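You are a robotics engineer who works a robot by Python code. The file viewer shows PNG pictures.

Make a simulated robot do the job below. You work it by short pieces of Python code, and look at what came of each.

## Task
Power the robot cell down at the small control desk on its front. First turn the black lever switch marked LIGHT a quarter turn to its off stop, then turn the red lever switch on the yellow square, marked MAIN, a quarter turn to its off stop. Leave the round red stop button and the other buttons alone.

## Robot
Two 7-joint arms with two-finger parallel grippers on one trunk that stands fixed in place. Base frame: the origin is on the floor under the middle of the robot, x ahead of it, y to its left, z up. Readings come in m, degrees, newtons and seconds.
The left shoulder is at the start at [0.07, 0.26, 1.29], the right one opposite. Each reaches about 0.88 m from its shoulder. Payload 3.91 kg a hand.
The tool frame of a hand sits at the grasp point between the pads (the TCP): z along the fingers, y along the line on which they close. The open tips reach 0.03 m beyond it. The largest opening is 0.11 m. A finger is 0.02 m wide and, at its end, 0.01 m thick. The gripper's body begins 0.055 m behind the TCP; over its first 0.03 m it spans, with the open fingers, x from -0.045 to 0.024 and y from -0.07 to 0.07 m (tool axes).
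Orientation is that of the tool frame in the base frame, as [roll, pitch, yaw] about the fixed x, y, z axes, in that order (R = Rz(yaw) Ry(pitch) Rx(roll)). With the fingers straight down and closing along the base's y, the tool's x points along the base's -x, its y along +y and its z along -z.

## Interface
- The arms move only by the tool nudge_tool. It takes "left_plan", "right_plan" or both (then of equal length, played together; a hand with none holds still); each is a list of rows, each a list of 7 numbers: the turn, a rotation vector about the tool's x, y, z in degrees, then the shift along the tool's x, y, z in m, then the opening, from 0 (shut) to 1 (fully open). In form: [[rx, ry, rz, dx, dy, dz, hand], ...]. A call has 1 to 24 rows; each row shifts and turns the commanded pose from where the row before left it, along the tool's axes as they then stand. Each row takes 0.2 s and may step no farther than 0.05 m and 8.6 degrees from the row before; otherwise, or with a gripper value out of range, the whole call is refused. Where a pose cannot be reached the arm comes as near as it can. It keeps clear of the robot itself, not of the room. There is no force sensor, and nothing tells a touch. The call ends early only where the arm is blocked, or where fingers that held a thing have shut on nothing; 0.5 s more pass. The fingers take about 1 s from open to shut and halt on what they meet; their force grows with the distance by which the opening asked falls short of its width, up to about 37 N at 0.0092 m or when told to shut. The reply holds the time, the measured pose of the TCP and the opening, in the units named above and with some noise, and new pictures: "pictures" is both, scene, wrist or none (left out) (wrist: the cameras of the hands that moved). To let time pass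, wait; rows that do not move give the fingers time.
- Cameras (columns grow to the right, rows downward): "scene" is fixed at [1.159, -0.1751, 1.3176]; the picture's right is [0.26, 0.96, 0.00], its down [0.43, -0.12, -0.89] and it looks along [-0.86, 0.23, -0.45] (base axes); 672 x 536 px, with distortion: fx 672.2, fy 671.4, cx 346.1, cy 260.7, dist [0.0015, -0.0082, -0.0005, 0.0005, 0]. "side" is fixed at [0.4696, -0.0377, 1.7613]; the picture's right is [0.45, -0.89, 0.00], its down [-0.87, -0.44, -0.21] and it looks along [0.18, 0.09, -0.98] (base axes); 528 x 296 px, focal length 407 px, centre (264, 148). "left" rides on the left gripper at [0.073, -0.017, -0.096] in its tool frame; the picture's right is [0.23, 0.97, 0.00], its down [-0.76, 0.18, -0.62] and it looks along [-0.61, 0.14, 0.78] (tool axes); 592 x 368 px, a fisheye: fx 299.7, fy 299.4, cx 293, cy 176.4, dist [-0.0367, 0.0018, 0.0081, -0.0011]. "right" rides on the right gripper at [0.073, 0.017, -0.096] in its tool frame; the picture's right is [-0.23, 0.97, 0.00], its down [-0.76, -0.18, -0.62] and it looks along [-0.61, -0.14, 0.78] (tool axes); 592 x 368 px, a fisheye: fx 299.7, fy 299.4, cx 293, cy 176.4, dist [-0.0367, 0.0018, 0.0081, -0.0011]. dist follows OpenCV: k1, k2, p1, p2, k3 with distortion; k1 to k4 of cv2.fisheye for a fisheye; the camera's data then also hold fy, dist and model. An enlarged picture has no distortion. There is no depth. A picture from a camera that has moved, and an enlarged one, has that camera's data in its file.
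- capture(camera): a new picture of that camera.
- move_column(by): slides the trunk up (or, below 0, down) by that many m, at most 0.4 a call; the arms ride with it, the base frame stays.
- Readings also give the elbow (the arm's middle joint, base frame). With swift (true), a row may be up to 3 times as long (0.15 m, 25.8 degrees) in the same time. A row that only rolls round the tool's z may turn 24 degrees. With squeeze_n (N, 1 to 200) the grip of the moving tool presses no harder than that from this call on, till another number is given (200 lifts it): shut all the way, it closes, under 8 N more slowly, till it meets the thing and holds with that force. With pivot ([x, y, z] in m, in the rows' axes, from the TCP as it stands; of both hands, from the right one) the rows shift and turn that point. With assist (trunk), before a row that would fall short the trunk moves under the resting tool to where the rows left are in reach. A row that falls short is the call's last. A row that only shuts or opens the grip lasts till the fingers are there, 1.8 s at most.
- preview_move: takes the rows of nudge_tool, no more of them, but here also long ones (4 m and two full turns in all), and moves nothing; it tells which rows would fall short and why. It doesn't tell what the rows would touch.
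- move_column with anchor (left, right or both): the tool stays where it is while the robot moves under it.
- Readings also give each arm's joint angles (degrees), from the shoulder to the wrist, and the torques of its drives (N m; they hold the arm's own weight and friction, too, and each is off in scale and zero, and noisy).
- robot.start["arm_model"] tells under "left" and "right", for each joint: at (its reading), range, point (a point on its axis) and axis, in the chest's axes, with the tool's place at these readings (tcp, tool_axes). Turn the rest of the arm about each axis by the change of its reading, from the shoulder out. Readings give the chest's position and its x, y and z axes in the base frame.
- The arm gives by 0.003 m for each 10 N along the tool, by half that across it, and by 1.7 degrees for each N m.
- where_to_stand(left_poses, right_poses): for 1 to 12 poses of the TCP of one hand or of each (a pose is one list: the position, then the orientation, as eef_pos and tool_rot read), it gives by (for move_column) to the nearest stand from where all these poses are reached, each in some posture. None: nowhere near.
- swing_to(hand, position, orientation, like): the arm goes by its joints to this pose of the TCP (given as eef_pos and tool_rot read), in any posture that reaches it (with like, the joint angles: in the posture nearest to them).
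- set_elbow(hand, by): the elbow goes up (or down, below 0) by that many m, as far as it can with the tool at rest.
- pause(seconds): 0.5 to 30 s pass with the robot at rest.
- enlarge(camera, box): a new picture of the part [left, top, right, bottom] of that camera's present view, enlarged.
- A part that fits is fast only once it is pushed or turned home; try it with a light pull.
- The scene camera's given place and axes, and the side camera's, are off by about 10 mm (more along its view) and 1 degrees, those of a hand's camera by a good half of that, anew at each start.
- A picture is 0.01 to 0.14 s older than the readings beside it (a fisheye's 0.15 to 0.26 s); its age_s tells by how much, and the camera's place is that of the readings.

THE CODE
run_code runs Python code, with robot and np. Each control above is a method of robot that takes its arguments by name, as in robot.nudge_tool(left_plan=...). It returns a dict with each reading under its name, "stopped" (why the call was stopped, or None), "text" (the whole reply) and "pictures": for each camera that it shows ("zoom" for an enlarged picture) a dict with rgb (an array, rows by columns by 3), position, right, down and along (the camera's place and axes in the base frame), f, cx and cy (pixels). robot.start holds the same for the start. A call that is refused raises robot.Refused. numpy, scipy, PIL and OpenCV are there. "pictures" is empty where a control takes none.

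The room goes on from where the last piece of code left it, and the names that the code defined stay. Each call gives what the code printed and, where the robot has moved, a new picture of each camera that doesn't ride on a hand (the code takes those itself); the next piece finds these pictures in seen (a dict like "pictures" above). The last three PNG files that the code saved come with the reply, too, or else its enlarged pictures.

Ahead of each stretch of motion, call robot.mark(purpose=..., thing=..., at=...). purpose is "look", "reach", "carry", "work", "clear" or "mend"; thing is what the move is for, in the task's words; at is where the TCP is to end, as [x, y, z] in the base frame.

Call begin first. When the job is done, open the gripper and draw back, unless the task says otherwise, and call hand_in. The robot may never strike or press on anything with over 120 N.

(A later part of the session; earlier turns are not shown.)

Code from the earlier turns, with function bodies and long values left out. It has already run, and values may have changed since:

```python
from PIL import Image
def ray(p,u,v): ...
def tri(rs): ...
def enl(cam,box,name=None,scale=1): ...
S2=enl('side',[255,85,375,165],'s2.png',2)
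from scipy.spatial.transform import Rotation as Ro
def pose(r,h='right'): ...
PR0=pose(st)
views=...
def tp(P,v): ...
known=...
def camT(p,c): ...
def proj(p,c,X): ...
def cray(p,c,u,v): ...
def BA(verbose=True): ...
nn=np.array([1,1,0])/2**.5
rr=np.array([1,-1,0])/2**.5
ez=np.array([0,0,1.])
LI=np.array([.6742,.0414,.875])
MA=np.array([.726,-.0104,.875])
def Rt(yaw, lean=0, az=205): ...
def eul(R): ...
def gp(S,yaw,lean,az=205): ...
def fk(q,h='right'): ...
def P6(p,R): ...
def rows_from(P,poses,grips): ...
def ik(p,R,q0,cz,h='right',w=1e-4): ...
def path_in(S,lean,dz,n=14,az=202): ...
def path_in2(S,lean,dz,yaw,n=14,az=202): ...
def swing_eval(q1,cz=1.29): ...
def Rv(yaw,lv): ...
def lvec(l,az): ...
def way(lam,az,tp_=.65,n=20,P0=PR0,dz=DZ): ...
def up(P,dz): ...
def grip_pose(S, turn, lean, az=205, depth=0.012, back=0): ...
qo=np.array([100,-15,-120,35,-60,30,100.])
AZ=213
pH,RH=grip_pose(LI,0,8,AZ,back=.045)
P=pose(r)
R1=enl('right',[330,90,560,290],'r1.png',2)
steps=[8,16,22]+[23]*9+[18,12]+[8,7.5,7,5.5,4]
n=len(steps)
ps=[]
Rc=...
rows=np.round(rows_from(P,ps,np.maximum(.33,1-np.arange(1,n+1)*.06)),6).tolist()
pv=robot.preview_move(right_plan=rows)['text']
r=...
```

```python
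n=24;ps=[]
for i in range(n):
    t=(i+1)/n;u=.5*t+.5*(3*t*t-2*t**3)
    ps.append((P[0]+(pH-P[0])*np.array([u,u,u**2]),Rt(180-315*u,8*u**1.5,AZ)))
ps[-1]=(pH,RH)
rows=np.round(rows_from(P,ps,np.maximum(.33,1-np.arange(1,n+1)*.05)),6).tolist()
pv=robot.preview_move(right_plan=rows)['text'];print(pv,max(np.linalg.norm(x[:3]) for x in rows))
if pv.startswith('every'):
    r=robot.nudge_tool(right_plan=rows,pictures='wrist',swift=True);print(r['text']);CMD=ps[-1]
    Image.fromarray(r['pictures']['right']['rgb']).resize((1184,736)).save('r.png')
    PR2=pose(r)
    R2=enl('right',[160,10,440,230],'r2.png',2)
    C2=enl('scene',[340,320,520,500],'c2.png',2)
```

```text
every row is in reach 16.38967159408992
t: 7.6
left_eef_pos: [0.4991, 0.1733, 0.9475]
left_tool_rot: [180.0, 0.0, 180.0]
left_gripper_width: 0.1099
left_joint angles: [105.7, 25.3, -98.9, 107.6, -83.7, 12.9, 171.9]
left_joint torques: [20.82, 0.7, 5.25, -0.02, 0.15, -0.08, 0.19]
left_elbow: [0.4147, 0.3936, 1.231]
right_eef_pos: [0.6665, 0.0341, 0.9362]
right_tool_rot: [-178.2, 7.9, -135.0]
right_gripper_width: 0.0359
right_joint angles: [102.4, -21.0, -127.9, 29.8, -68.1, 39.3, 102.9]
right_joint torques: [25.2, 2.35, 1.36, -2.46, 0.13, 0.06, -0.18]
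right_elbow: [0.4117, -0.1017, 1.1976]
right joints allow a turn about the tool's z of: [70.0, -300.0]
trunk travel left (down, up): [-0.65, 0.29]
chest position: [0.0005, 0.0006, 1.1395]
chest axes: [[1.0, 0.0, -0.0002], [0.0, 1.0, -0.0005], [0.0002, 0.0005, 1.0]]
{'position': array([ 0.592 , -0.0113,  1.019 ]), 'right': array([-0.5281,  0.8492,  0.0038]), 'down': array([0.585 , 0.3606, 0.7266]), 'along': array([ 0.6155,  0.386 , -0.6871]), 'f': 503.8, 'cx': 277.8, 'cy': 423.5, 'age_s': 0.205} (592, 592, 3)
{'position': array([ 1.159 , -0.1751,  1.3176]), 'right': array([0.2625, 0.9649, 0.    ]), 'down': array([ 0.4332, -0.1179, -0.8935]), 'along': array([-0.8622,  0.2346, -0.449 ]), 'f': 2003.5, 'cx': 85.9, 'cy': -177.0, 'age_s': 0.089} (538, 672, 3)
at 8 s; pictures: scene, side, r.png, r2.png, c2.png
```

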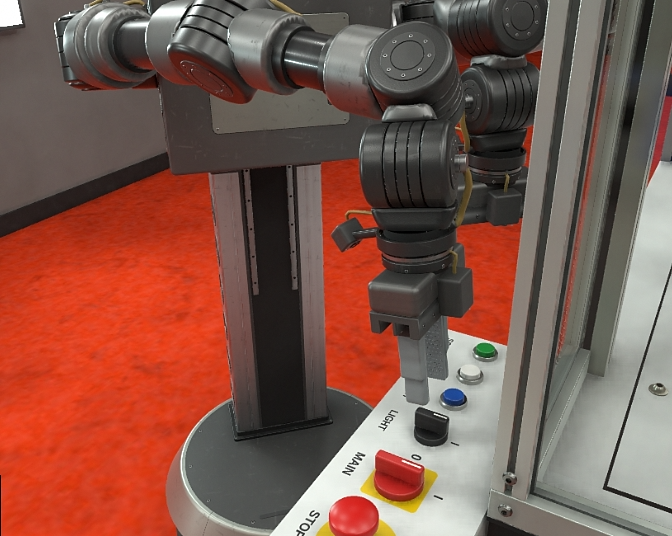

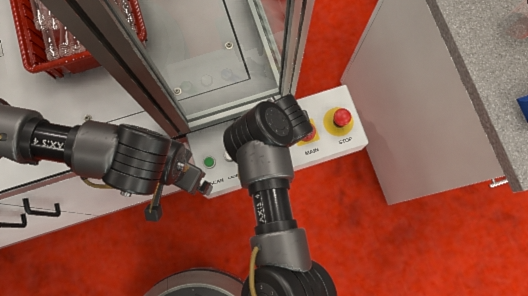

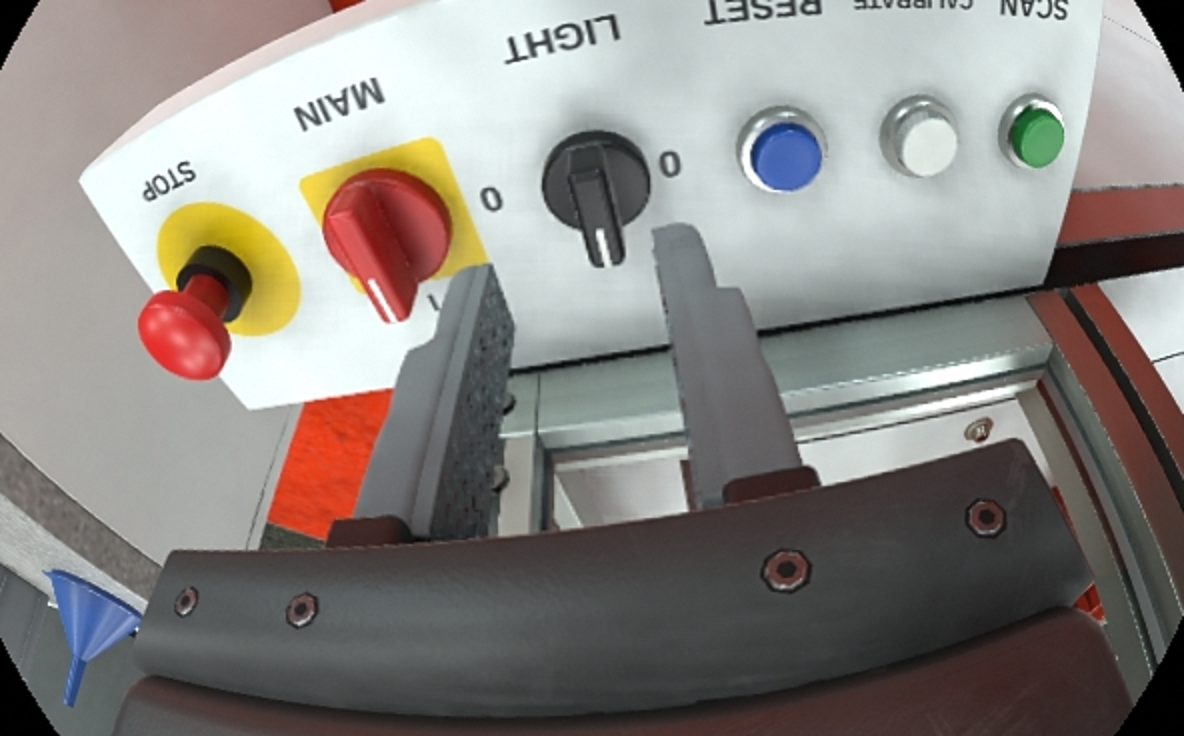

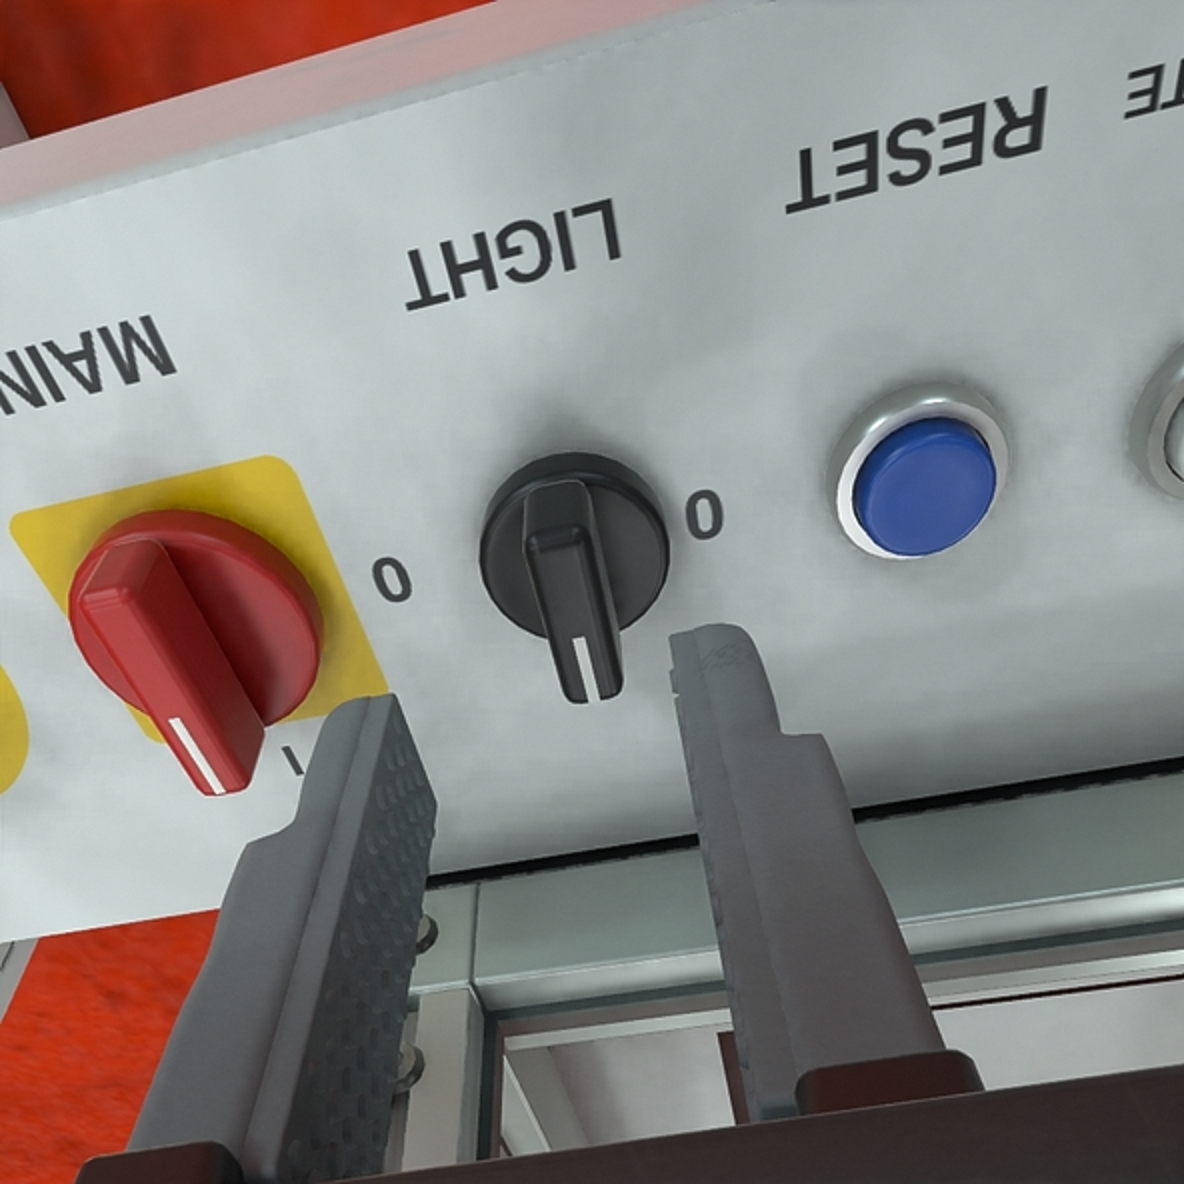

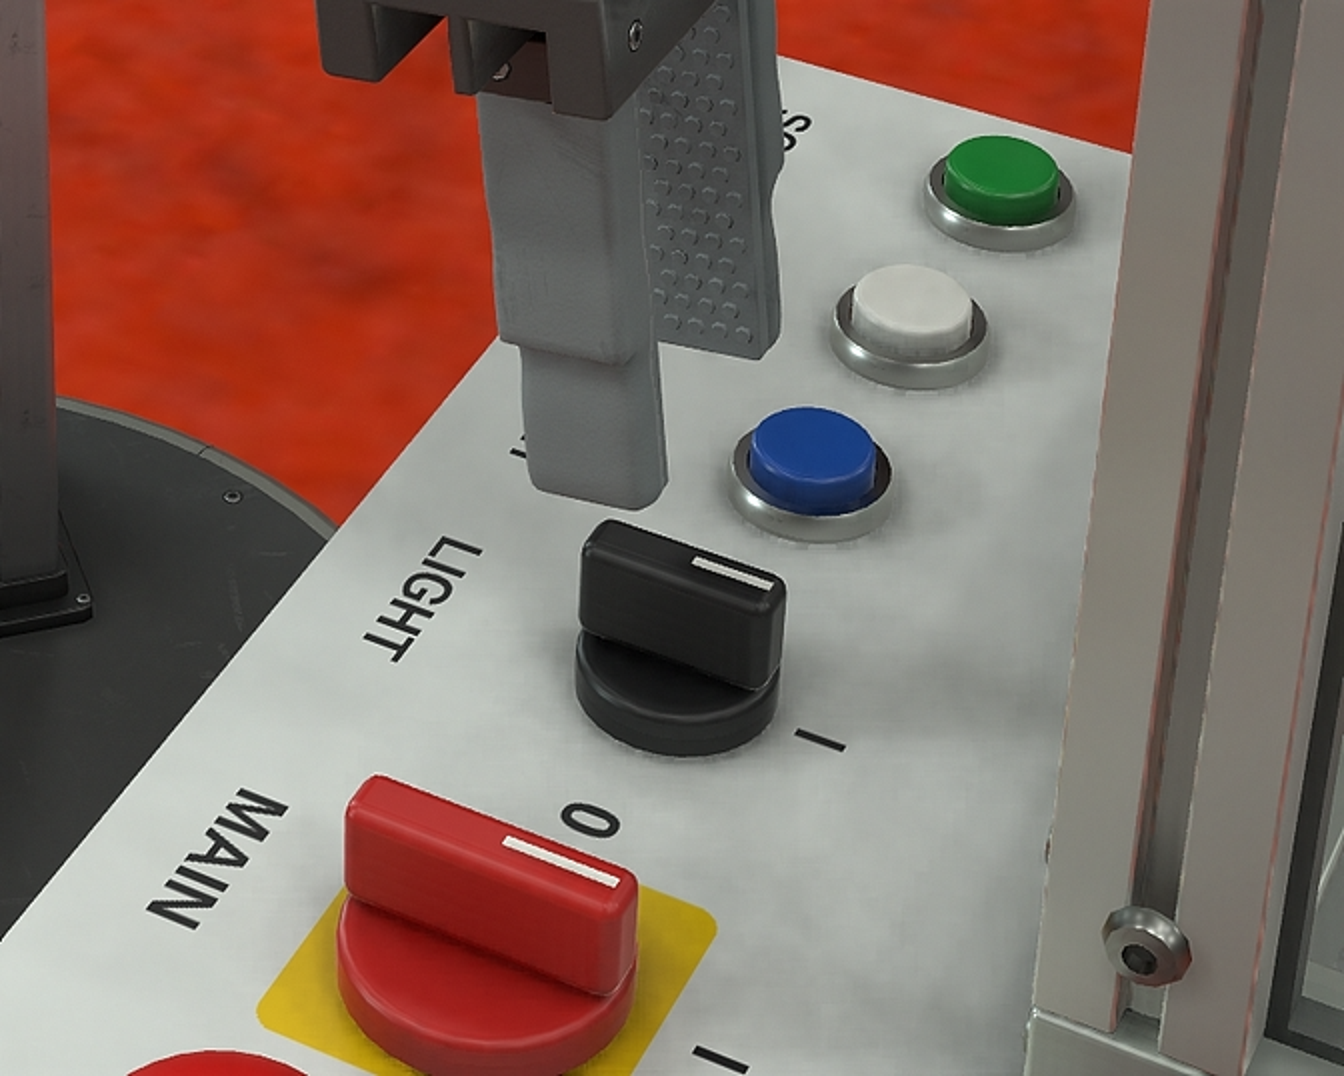

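```python
cs=[robot.capture(camera='right') for _ in range(6)]
print(cs[0].keys());print([c_['pictures']['right']['position'] for c_ in cs])
print('cmd cam',tp(CMD,[.073,.017,-.096]),'read cam',tp(PR2,[.073,.017,-.096]))
views+= [('right',R1,2,{'green':(961,348),'white':(783,466),'m0':(393,698),'MAIN':(244,707),'SCAN':(838,259),'cFL':(943,105)}),
('right',R2,2,{'blue':(928,497),'l0':(704,514),'m0':(392,579),'lt':(593,701),'li':(579,638),'mt':(220,793),'mi':(175,719),'LIGHT':(514,254)}),
('scene',C2,2,{'green':(1002,164),'white':(912,297),'blue':(813,441),'lt':(772,587),'li':(693,561),'mt':(618,883),'mi':(504,841),'lI':(820,740),'m0':(590,820),'MAIN':(218,858),'LIGHT':(422,597)})]
w=.018
known+=[('right',R2,2,tp(PR2,[.01,w,.03]),(668,634)),('right',R2,2,tp(PR2,[.01,-w,.03]),(396,693)),('right',R2,2,tp(PR2,[-.01,-w,.03]),(437,805)),
('scene',C2,2,tp(PR2,[-.01,w,.03]),(760,360)),('scene',C2,2,tp(PR2,[-.01,-w,.03]),(668,482))]
C,X=BA()
for k in X:print(k,round(X[k]@rr,4),round(X[k]@nn,4),X[k][2].round(4))
```

```text
dict_keys(['stopped', 'text', 'taken', 'pictures'])
[array([ 0.592 , -0.0113,  1.019 ]), array([ 0.592 , -0.0113,  1.019 ]), array([ 0.592 , -0.0113,  1.019 ]), array([ 0.592 , -0.0113,  1.019 ]), array([ 0.592 , -0.0113,  1.019 ]), array([ 0.592 , -0.0113,  1.019 ])]
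cmd cam [ 0.59199243 -0.01043467  1.02196432] read cam [ 0.59195043 -0.01215533  1.02067962]
cost 88.93642777217082 242
scene [-0.0047  0.0228  0.018 ] [1.21 0.36 0.26]
side [ 0.0047  0.0051 -0.0118] [ 0.85 -0.85 -0.4 ]
right [-0.0009 -0.0013  0.0028] [0.28 0.36 0.2 ]
left [ 0.0026 -0.0005 -0.0062] [ 0.37 -0.26 -0.23]
LIGHT [0.6365 0.0098 0.8491] [0.0009 0.0008 0.0008]
MAIN [ 0.6877 -0.0413  0.8491] [0.0009 0.0008 0.0008]
SCAN [0.5254 0.1212 0.8492] [0.0007 0.0007 0.0008]
STOP [ 0.7457 -0.0998  0.8491] [0.0013 0.0011 0.0008]
b1 [0.7782 0.0643 0.8833] [0.0008 0.0008 0.001 ]
b2 [0.7775 0.0648 0.8469] [0.0008 0.0008 0.0011]
blue [0.6279 0.0854 0.8596] [0.0005 0.0005 0.0008]
cBL [0.5915 0.2362 0.8502] [0.0012 0.0015 0.0025]
cBR [ 0.8719 -0.0424  0.8468] [0.0025 0.0012 0.0029]
cFL [0.4858 0.1319 0.849 ] [0.0007 0.0009 0.0013]
cFR [ 0.7667 -0.1491  0.8452] [0.0017 0.0012 0.0021]
green [0.5566 0.1567 0.8607] [0.0006 0.0006 0.0009]
l0 [0.6541 0.0603 0.8491] [0.0006 0.0006 0.0008]
lI [0.6889 0.0612 0.8492] [0.0006 0.0006 0.0008]
li [0.6721 0.0441 0.8764] [0.0006 0.0005 0.0008]
lt [0.682  0.0534 0.8766] [0.0006 0.0006 0.0008]
m0 [0.6958 0.0183 0.8491] [0.0006 0.0006 0.0008]
mI [0.7487 0.0193 0.8492] [0.0007 0.0007 0.0008]
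mi [ 0.7245 -0.0074  0.876 ] [0.0007 0.0006 0.0008]
mt [0.7378 0.0048 0.8761] [0.0007 0.0006 0.0008]
stop [ 0.7811 -0.0688  0.8889] [0.0012 0.001  0.0013]
white [0.5919 0.1213 0.8598] [0.0006 0.0005 0.0008]
scene [128. 402.] (133, 406)
scene [444. 381.] (450, 382)
scene [1025.  536.] (1021, 532)
right [322. 576.] (323, 580)
right [320. 699.] (321, 706)
left [561. 620.] (556, 615)
left [562. 725.] (557, 727)
right [662. 635.] (668, 634)
right [401. 691.] (396, 693)
right [444. 806.] (437, 805)
scene [758. 363.] (760, 360)
scene [670. 478.] (668, 482)
LIGHT 0.4431 0.457 0.8491
MAIN 0.5155 0.457 0.8491
SCAN 0.2858 0.4572 0.8492
STOP 0.5979 0.4568 0.8491
b1 0.5048 0.5958 0.8833
b2 0.5039 0.5956 0.8469
blue 0.3835 0.5044 0.8596
cBL 0.2512 0.5852 0.8502
cBR 0.6465 0.5866 0.8468
cFL 0.2503 0.4368 0.849
cFR 0.6476 0.4367 0.8452
green 0.2828 0.5043 0.8607
l0 0.4199 0.5051 0.8491
lI 0.4438 0.5304 0.8492
li 0.4441 0.5064 0.8764
lt 0.4445 0.5201 0.8766
m0 0.479 0.5049 0.8491
mI 0.5158 0.5431 0.8492
mi 0.5176 0.5071 0.876
mt 0.5183 0.5251 0.8761
stop 0.601 0.5037 0.8889
white 0.3328 0.5043 0.8598
at 8 s; pictures: none, as the robot has not moved
```

```python
from PIL import ImageDraw
LI=rr*.4443+nn*.5045+ez*.8762;MA=rr*.5178+nn*.5043+ez*.8760
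def overlay(p,cam,name,turnL=0,turnM=0):
    im=Image.fromarray(p['rgb']);im=im.resize((im.width*2,im.height*2),Image.BICUBIC);d=ImageDraw.Draw(im)
    def line(P,c):d.line([tuple(proj(p,C[cam],x)[0]*2) for x in P],fill=c,width=1)
    for S,R_,w_,tn in((LI,.017,.0048,turnL),(MA,.023,.0058,turnM)):
        th=np.linspace(0,2*np.pi,50);Q=Ro.from_euler('z',tn,degrees=True).as_matrix()
        for dz in(-.018,-.027):line([S+ez*dz+R_*(rr*np.cos(t)+nn*np.sin(t)) for t in th],'cyan')
        line([S+Q@(rr*a*w_+nn*b*R_) for a,b in((1,1),(1,-1),(-1,-1),(-1,1),(1,1))],'lime')
    im.save(name)
overlay(R2,'right','o1.png');overlay(C2,'scene','o2.png');overlay(S2,'side','o3.png')
```

```text
at 8 s; pictures: o1.png, o2.png, o3.png
```

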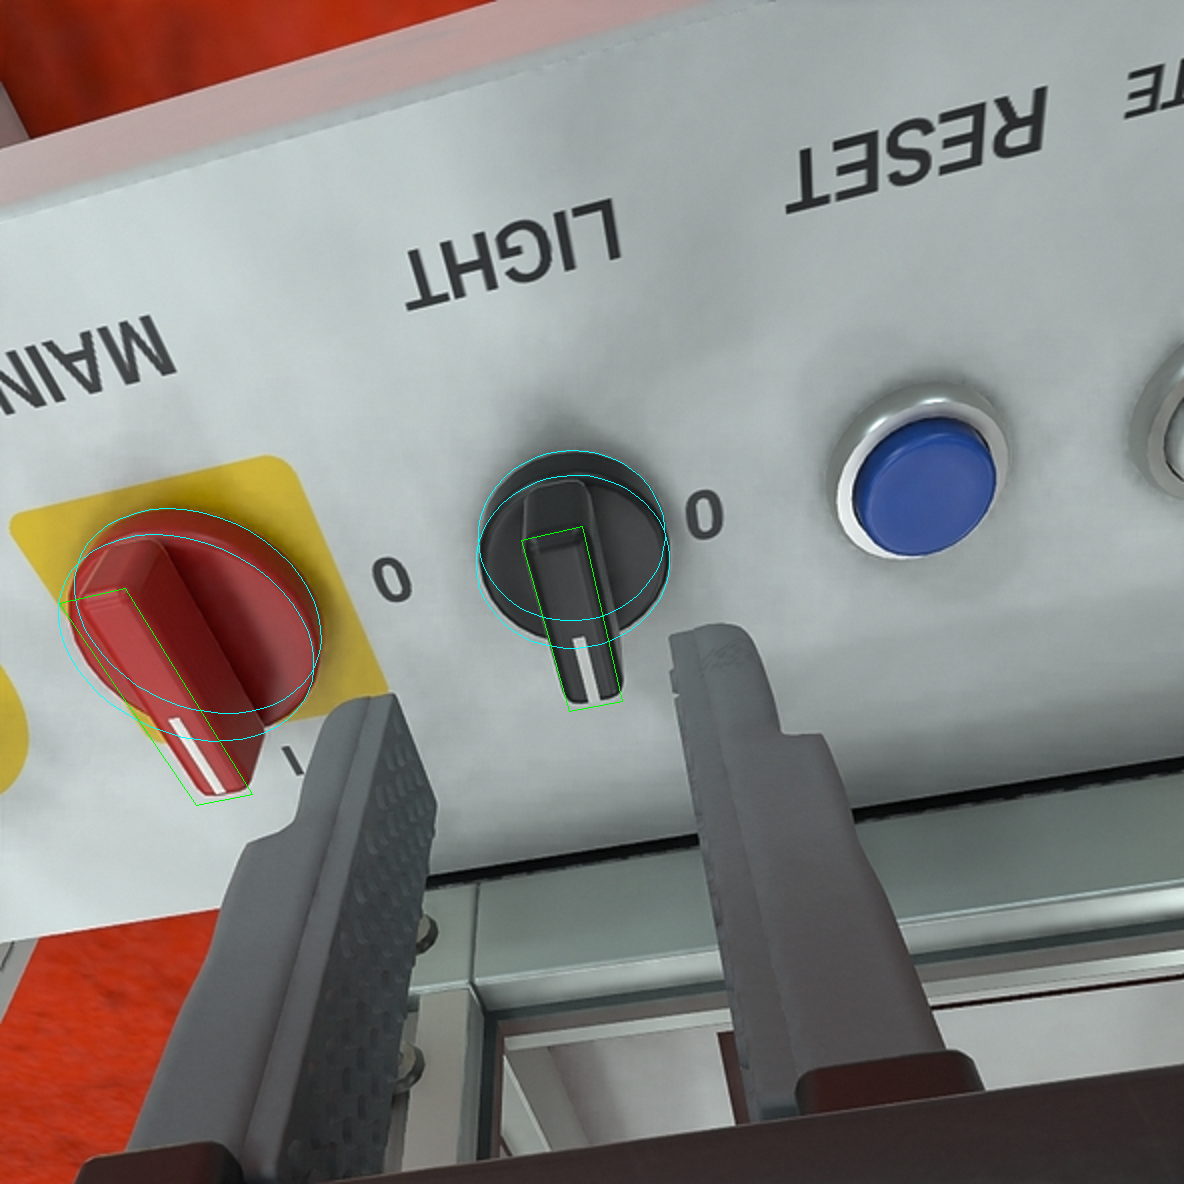

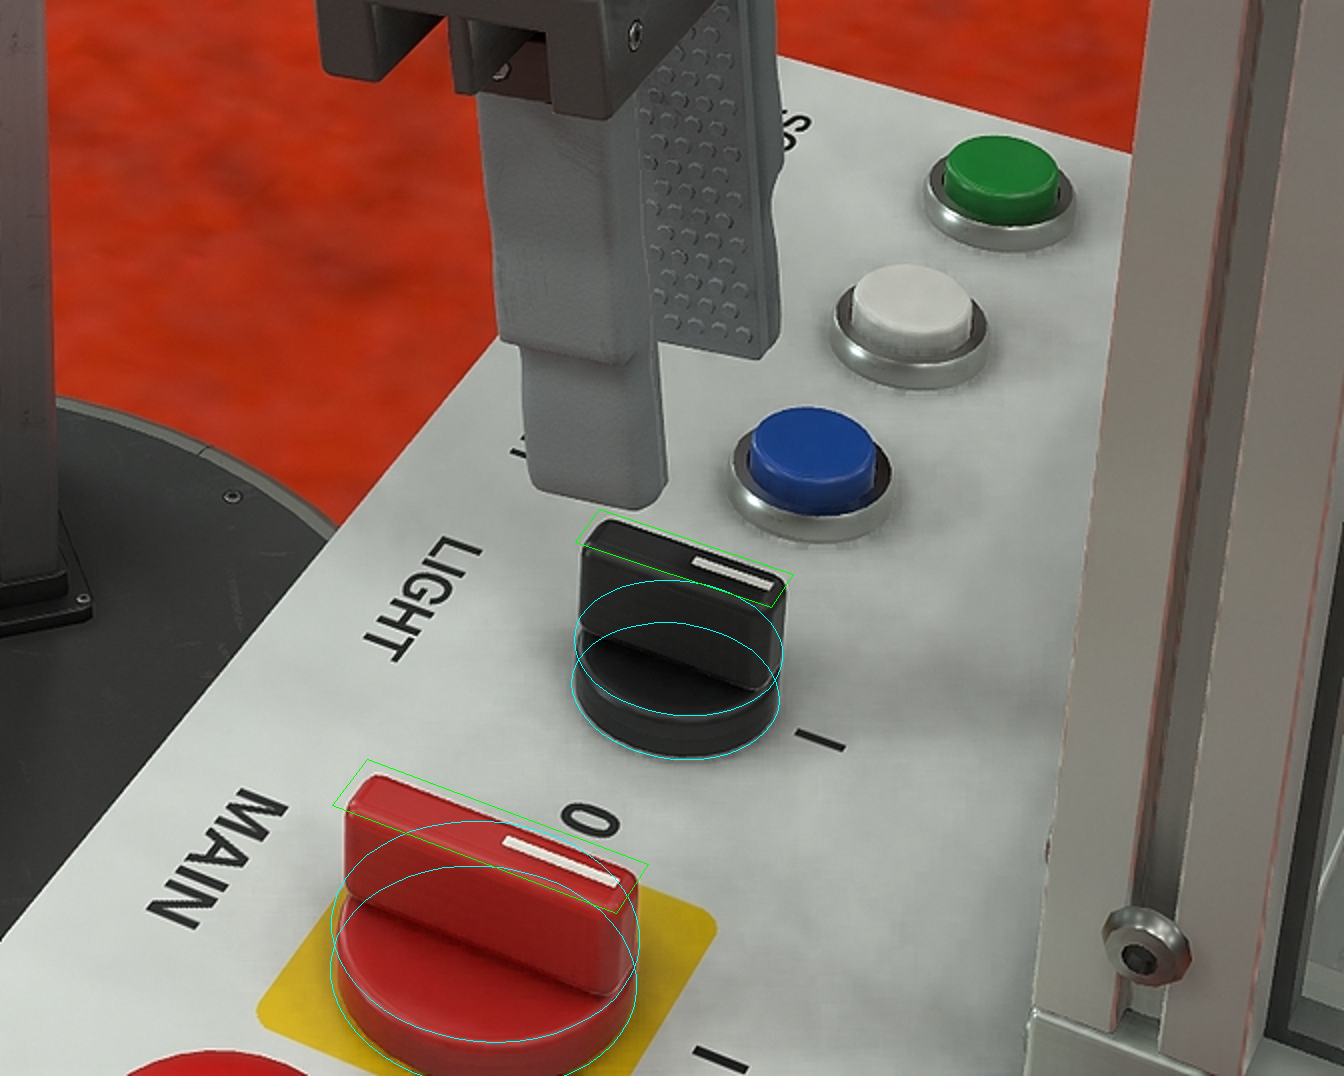

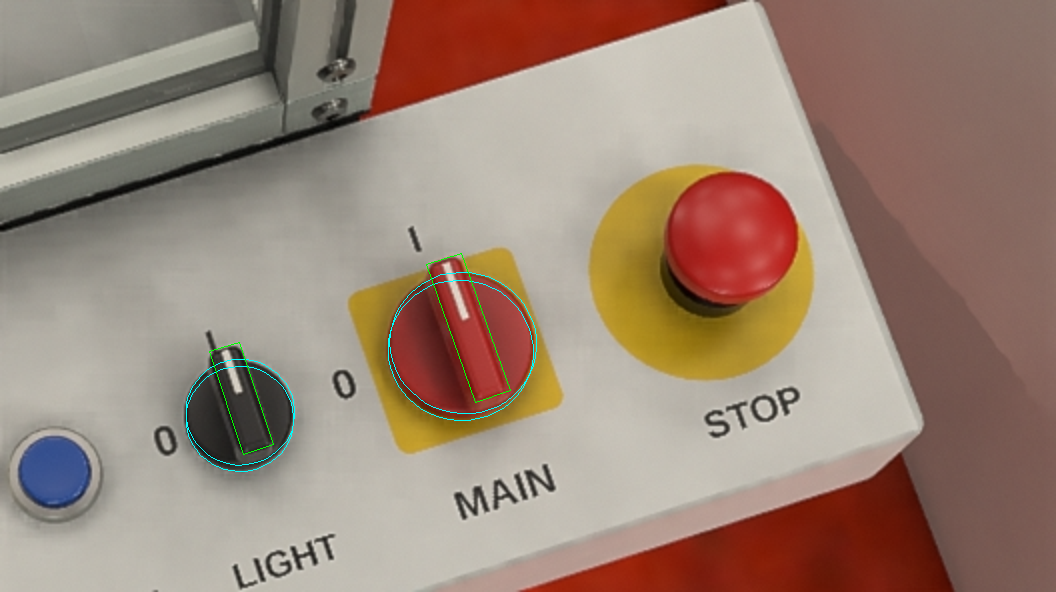

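```python
MA=rr*.5174+nn*.5043+ez*.8758
CMD=(np.array([.6664,.0346,.9361]),Ro.from_euler('xyz',[-178.25,7.85,-134.9],degrees=True).as_matrix())
def interp(Pa,Pb,ts):
    rv=Ro.from_matrix(Pa[1].T@Pb[1]).as_rotvec()
    return [(Pa[0]+(Pb[0]-Pa[0])*t,Pa[1]@Ro.from_rotvec(rv*t).as_matrix()) for t in ts]
def show(r):
    print({k:r[k] for k in('t','stopped','right_eef_pos','right_tool_rot','right_gripper_width','right_joint angles','right_joint torques','left_eef_pos')});print('cmd',CMD[0].round(4),eul(CMD[1]).round(1))
def go(ps,gs,**kw):
    global CMD
    rows=np.round(rows_from(CMD,ps,gs),6).tolist()
    pv=robot.preview_move(right_plan=rows)['text']
    if not pv.startswith('every'):raise RuntimeError(pv)
    r=robot.nudge_tool(right_plan=rows,**kw);CMD=ps[-1];show(r);return r
GL=[grip_pose(LI,t,7,AZ,depth=.013) for t in(0,45,93)]
print(robot.preview_move(right_plan=rows_from(CMD,GL,[.3]*3))['text'])
robot.mark(purpose='reach',thing='black lever switch marked LIGHT',at=GL[0][0].tolist())
r=go(interp(CMD,GL[0],[.25,.6,.87,1]),[.3,.27,.25,.25]);PR3=pose(r)
R3=enl('right',[200,60,400,240],'r3.png',2)
C3=enl('scene',[370,360,500,480],'c3.png',2)
```

```text
every row is in reach
{'t': 9.1, 'stopped': None, 'right_eef_pos': [0.6674, 0.0414, 0.8938], 'right_tool_rot': [-178.5, 6.7, -134.8], 'right_gripper_width': 0.027, 'right_joint angles': [98.6, -23.5, -137.3, 28.3, -59.9, 44.4, 109.1], 'right_joint torques': [25.64, 2.54, 1.37, -2.99, 0.13, -0.17, -0.17], 'left_eef_pos': [0.4982, 0.173, 0.9477]}
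cmd [0.6685 0.041  0.893 ] [-178.5    6.8 -134.8]
{'position': array([ 0.5937, -0.0043,  0.9783]), 'right': array([-0.5282,  0.8492,  0.003 ]), 'down': array([0.596 , 0.3682, 0.7135]), 'along': array([ 0.6048,  0.3786, -0.7007]), 'f': 798.2, 'cx': 273.0, 'cy': 378.8, 'age_s': 0.203} (592, 592, 3)
{'position': array([ 1.159 , -0.1751,  1.3176]), 'right': array([0.2625, 0.9649, 0.    ]), 'down': array([ 0.4332, -0.1179, -0.8935]), 'along': array([-0.8622,  0.2346, -0.449 ]), 'f': 3004.6, 'cx': -61.3, 'cy': -444.3, 'age_s': 0.053} (538, 672, 3)
at 9 s; pictures: scene, side, r3.png, c3.png
```

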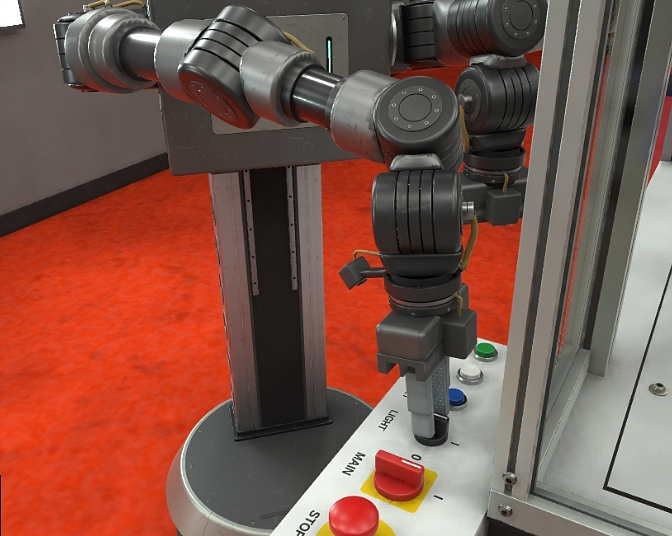

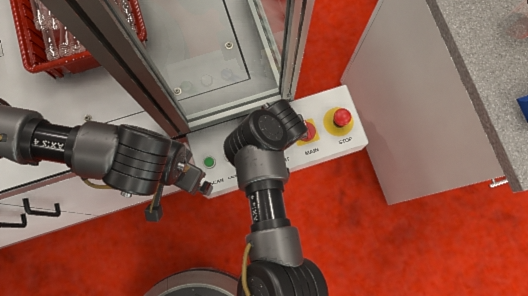

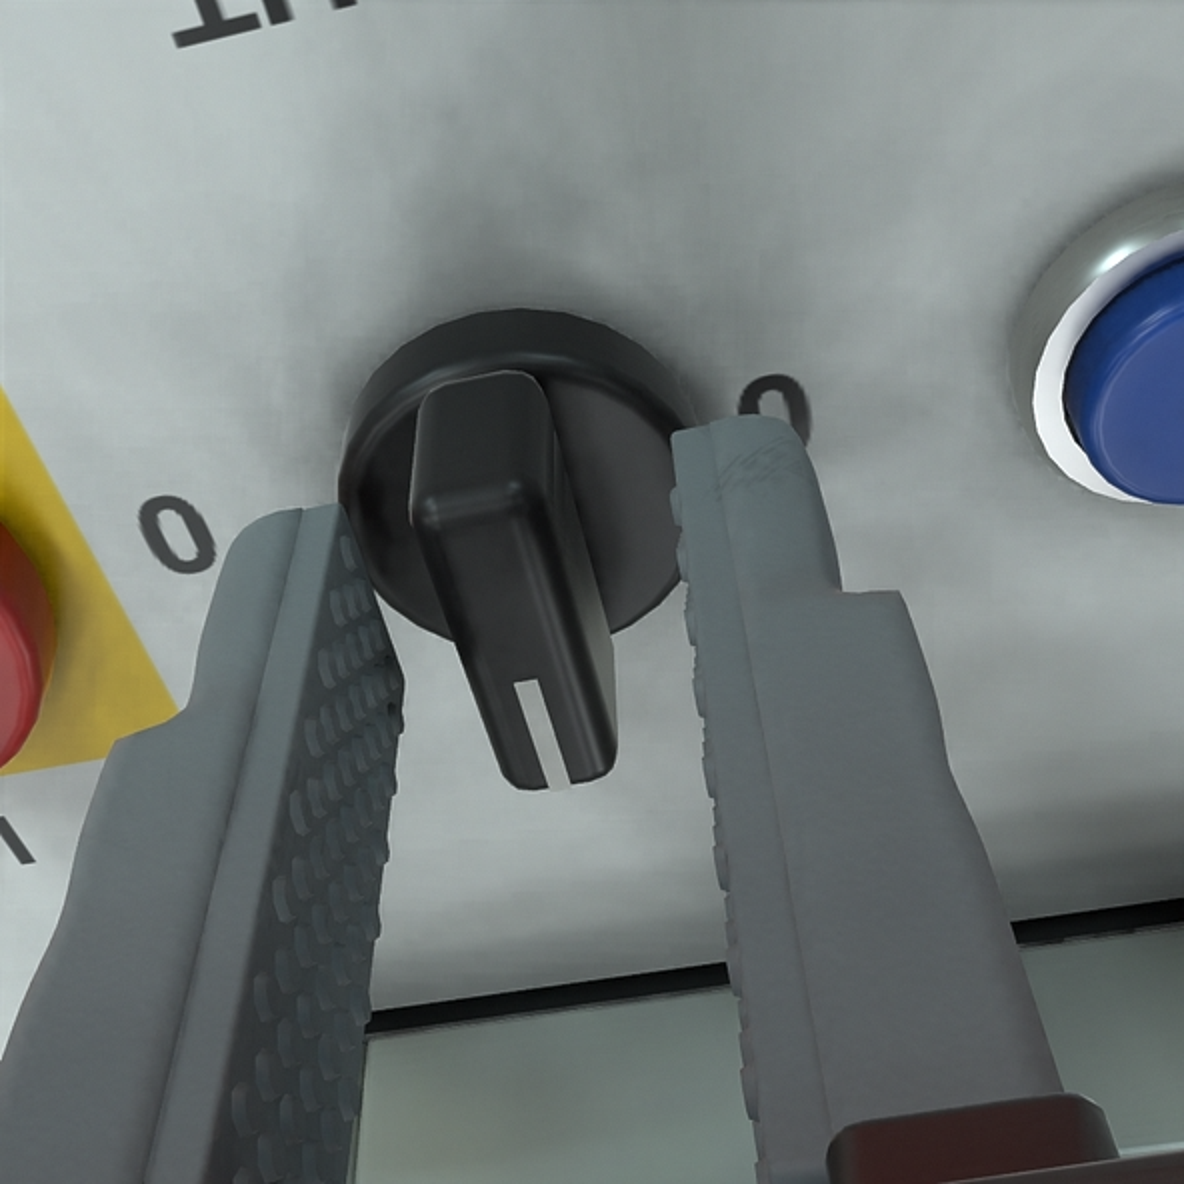

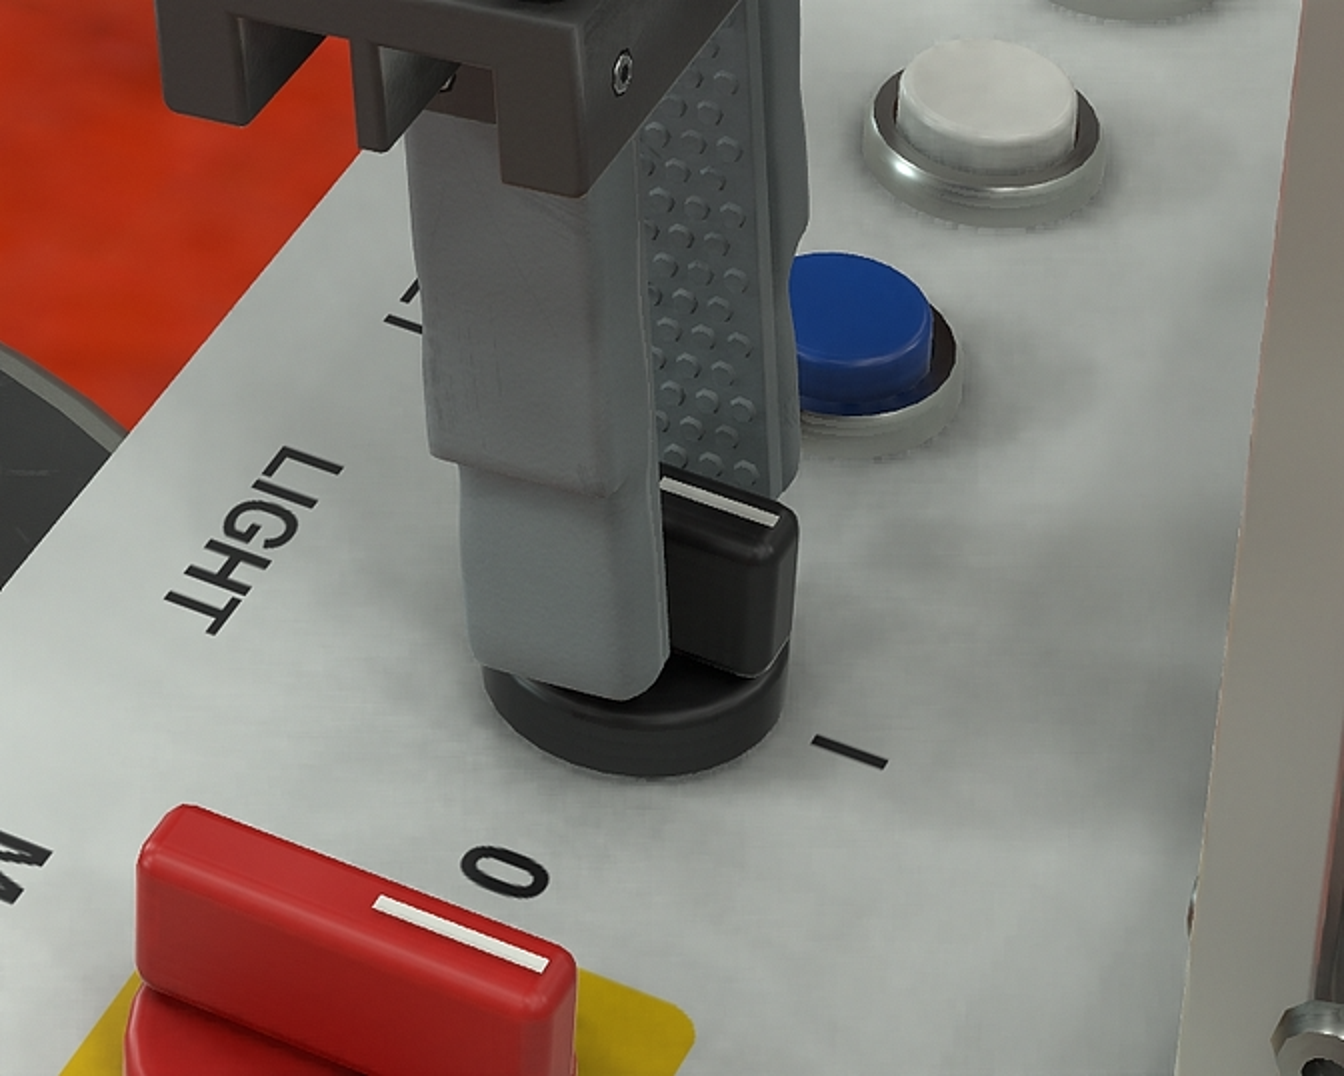

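```python
CMD=(CMD[0]+np.array([-.0006,.0004,.0004]),CMD[1])
turns=[0,4,11,19,27,35,43,51,59,67,75,82,88,91.5]
ps=[grip_pose(LI,t,7,AZ,depth=.013) for t in turns]
robot.mark(purpose='work',thing='black lever switch marked LIGHT',at=ps[-1][0].tolist())
r=go([ps[0]]+ps,[.15]+[0]*len(ps),squeeze_n=25);PR4=pose(r)
R4=enl('right',[180,40,420,260],'r4.png',2)
C4=enl('scene',[370,360,500,480],'c4.png',2)
```

```text
{'t': 13.4, 'stopped': None, 'right_eef_pos': [0.67, 0.0397, 0.8918], 'right_tool_rot': [-173.7, -1.1, -44.7], 'right_gripper_width': 0.0124, 'right_joint angles': [102.4, -22.1, -145.6, 37.8, -45.3, 48.4, 33.0], 'right_joint torques': [26.97, 2.24, 1.26, -3.44, 0.25, 0.11, -0.61], 'left_eef_pos': [0.4981, 0.173, 0.9477]}
cmd [0.6685 0.041  0.893 ] [-173.2   -1.6  -43.7]
{'position': array([ 0.701 , -0.0295,  0.9859]), 'right': array([-0.8402, -0.5308, -0.111 ]), 'down': array([-0.4746,  0.6206,  0.6242]), 'along': array([-0.2625,  0.5771, -0.7734]), 'f': 634.6, 'cx': 276.0, 'cy': 367.4, 'age_s': 0.195} (592, 592, 3)
{'position': array([ 1.159 , -0.1751,  1.3176]), 'right': array([0.2625, 0.9649, 0.    ]), 'down': array([ 0.4332, -0.1179, -0.8935]), 'along': array([-0.8622,  0.2346, -0.449 ]), 'f': 3004.6, 'cx': -61.3, 'cy': -444.3, 'age_s': 0.078} (538, 672, 3)
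at 13 s; pictures: scene, side, r4.png, c4.png
```

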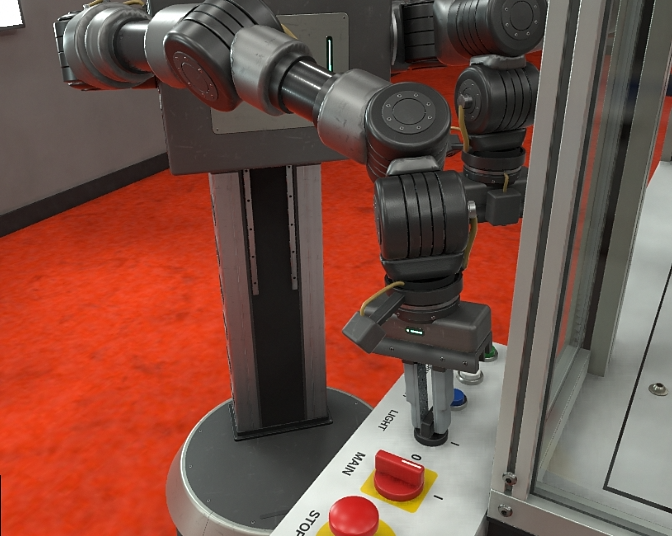

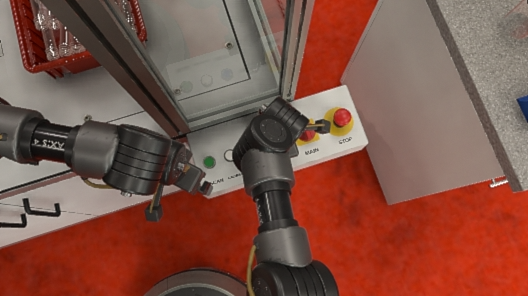

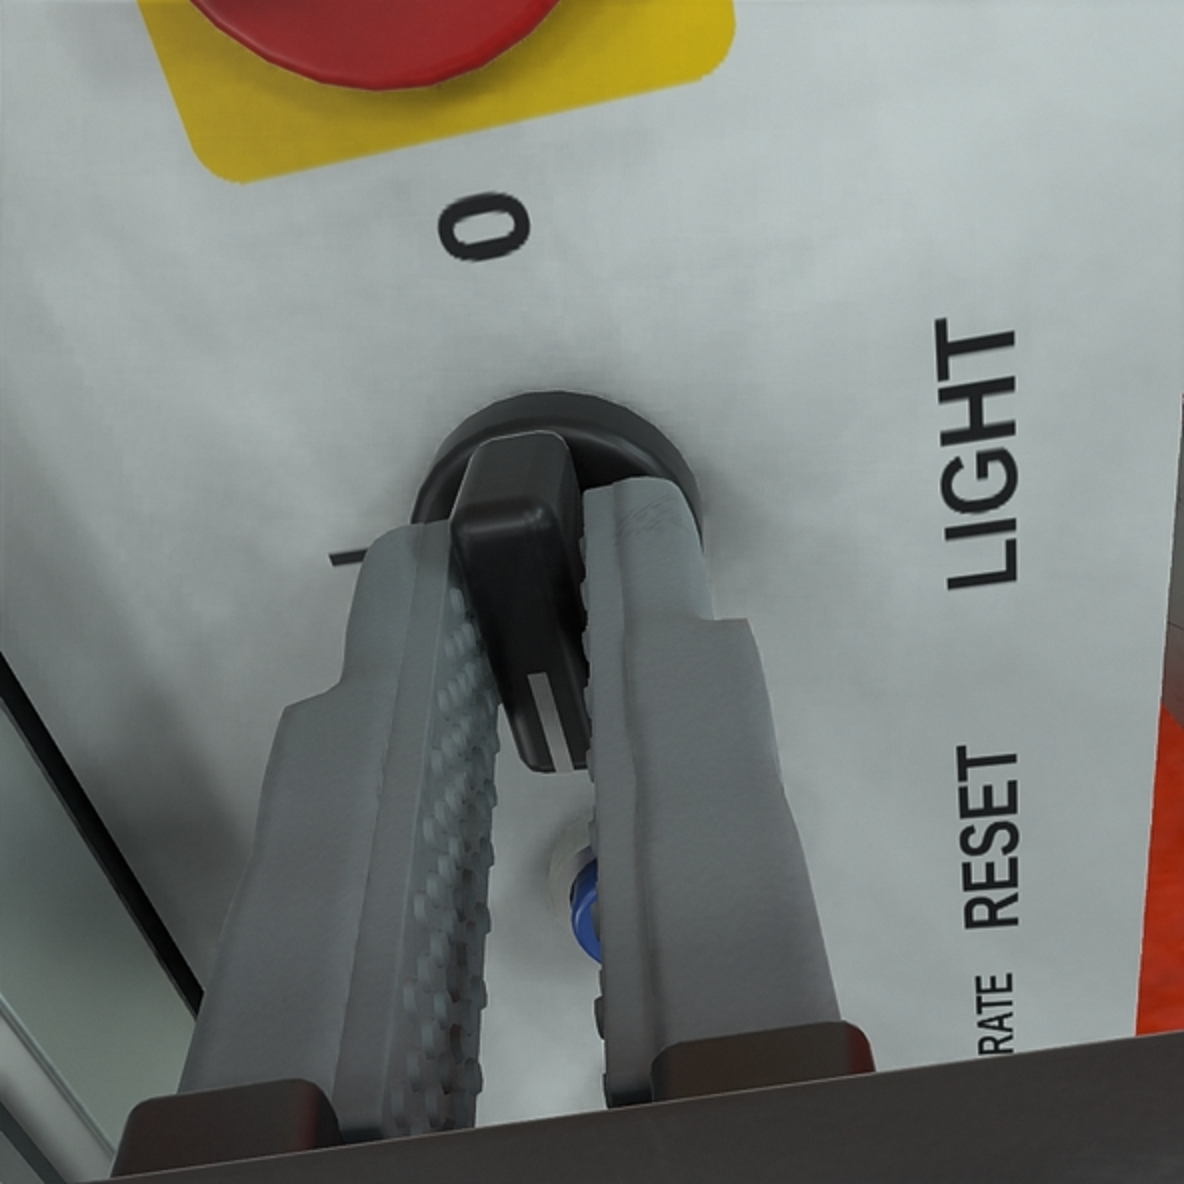

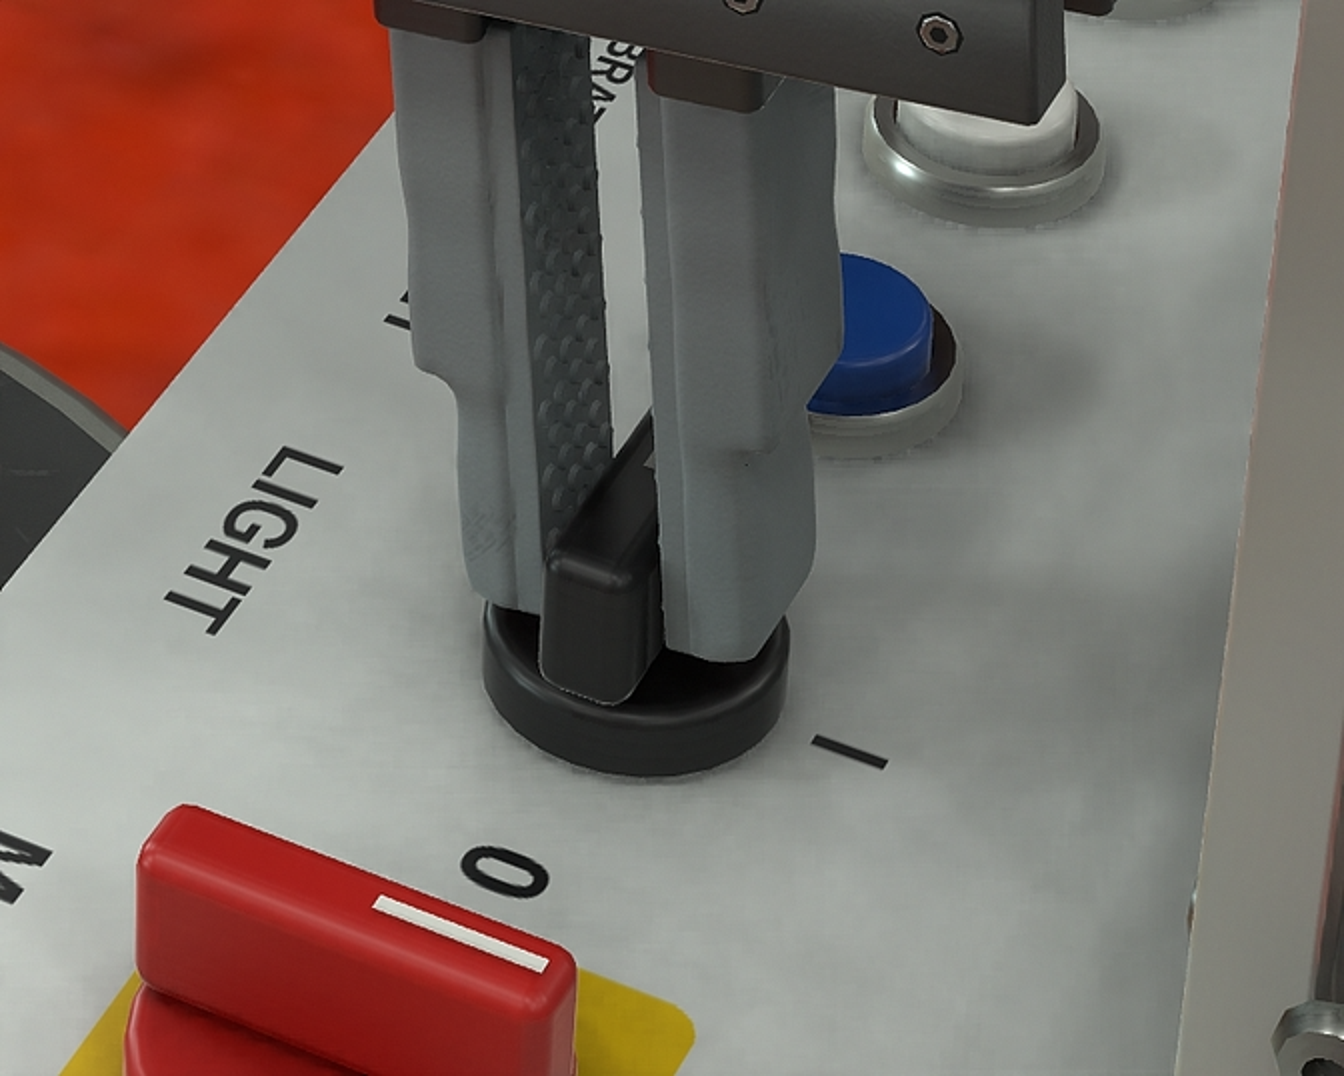

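```python
def onz(p,cam,uv,z,s=2):
    o,d=cray(p,C[cam],uv[0]/s,uv[1]/s);return o+d*(z-o[2])/d[2]
def ang(a,b):d=b-a;return round(float(np.degrees(np.arctan2(d[1],d[0]))),1)
a_=onz(R4,'right',(538,674),.8764);b_=onz(R4,'right',(566,771),.8764);print(ang(a_,b_),a_@nn,b_@nn,a_@rr,b_@rr)
print('text line',ang(onz(R4,'right',(1015,337),.849),onz(R4,'right',(1018,920),.849)),onz(R4,'right',(484,227),.849),X['m0'])
overlay(R4,'right','o1.png',90);overlay(C4,'scene','o2.png',90)
```

```text
135.5 0.5054561599445364 0.5053486554925557 0.44301593610593115 0.42967962289264616
text line 135.2 [0.69748794 0.01766165 0.849     ] [0.69577444 0.01830582 0.84910737]
at 13 s; pictures: o1.png, o2.png
```

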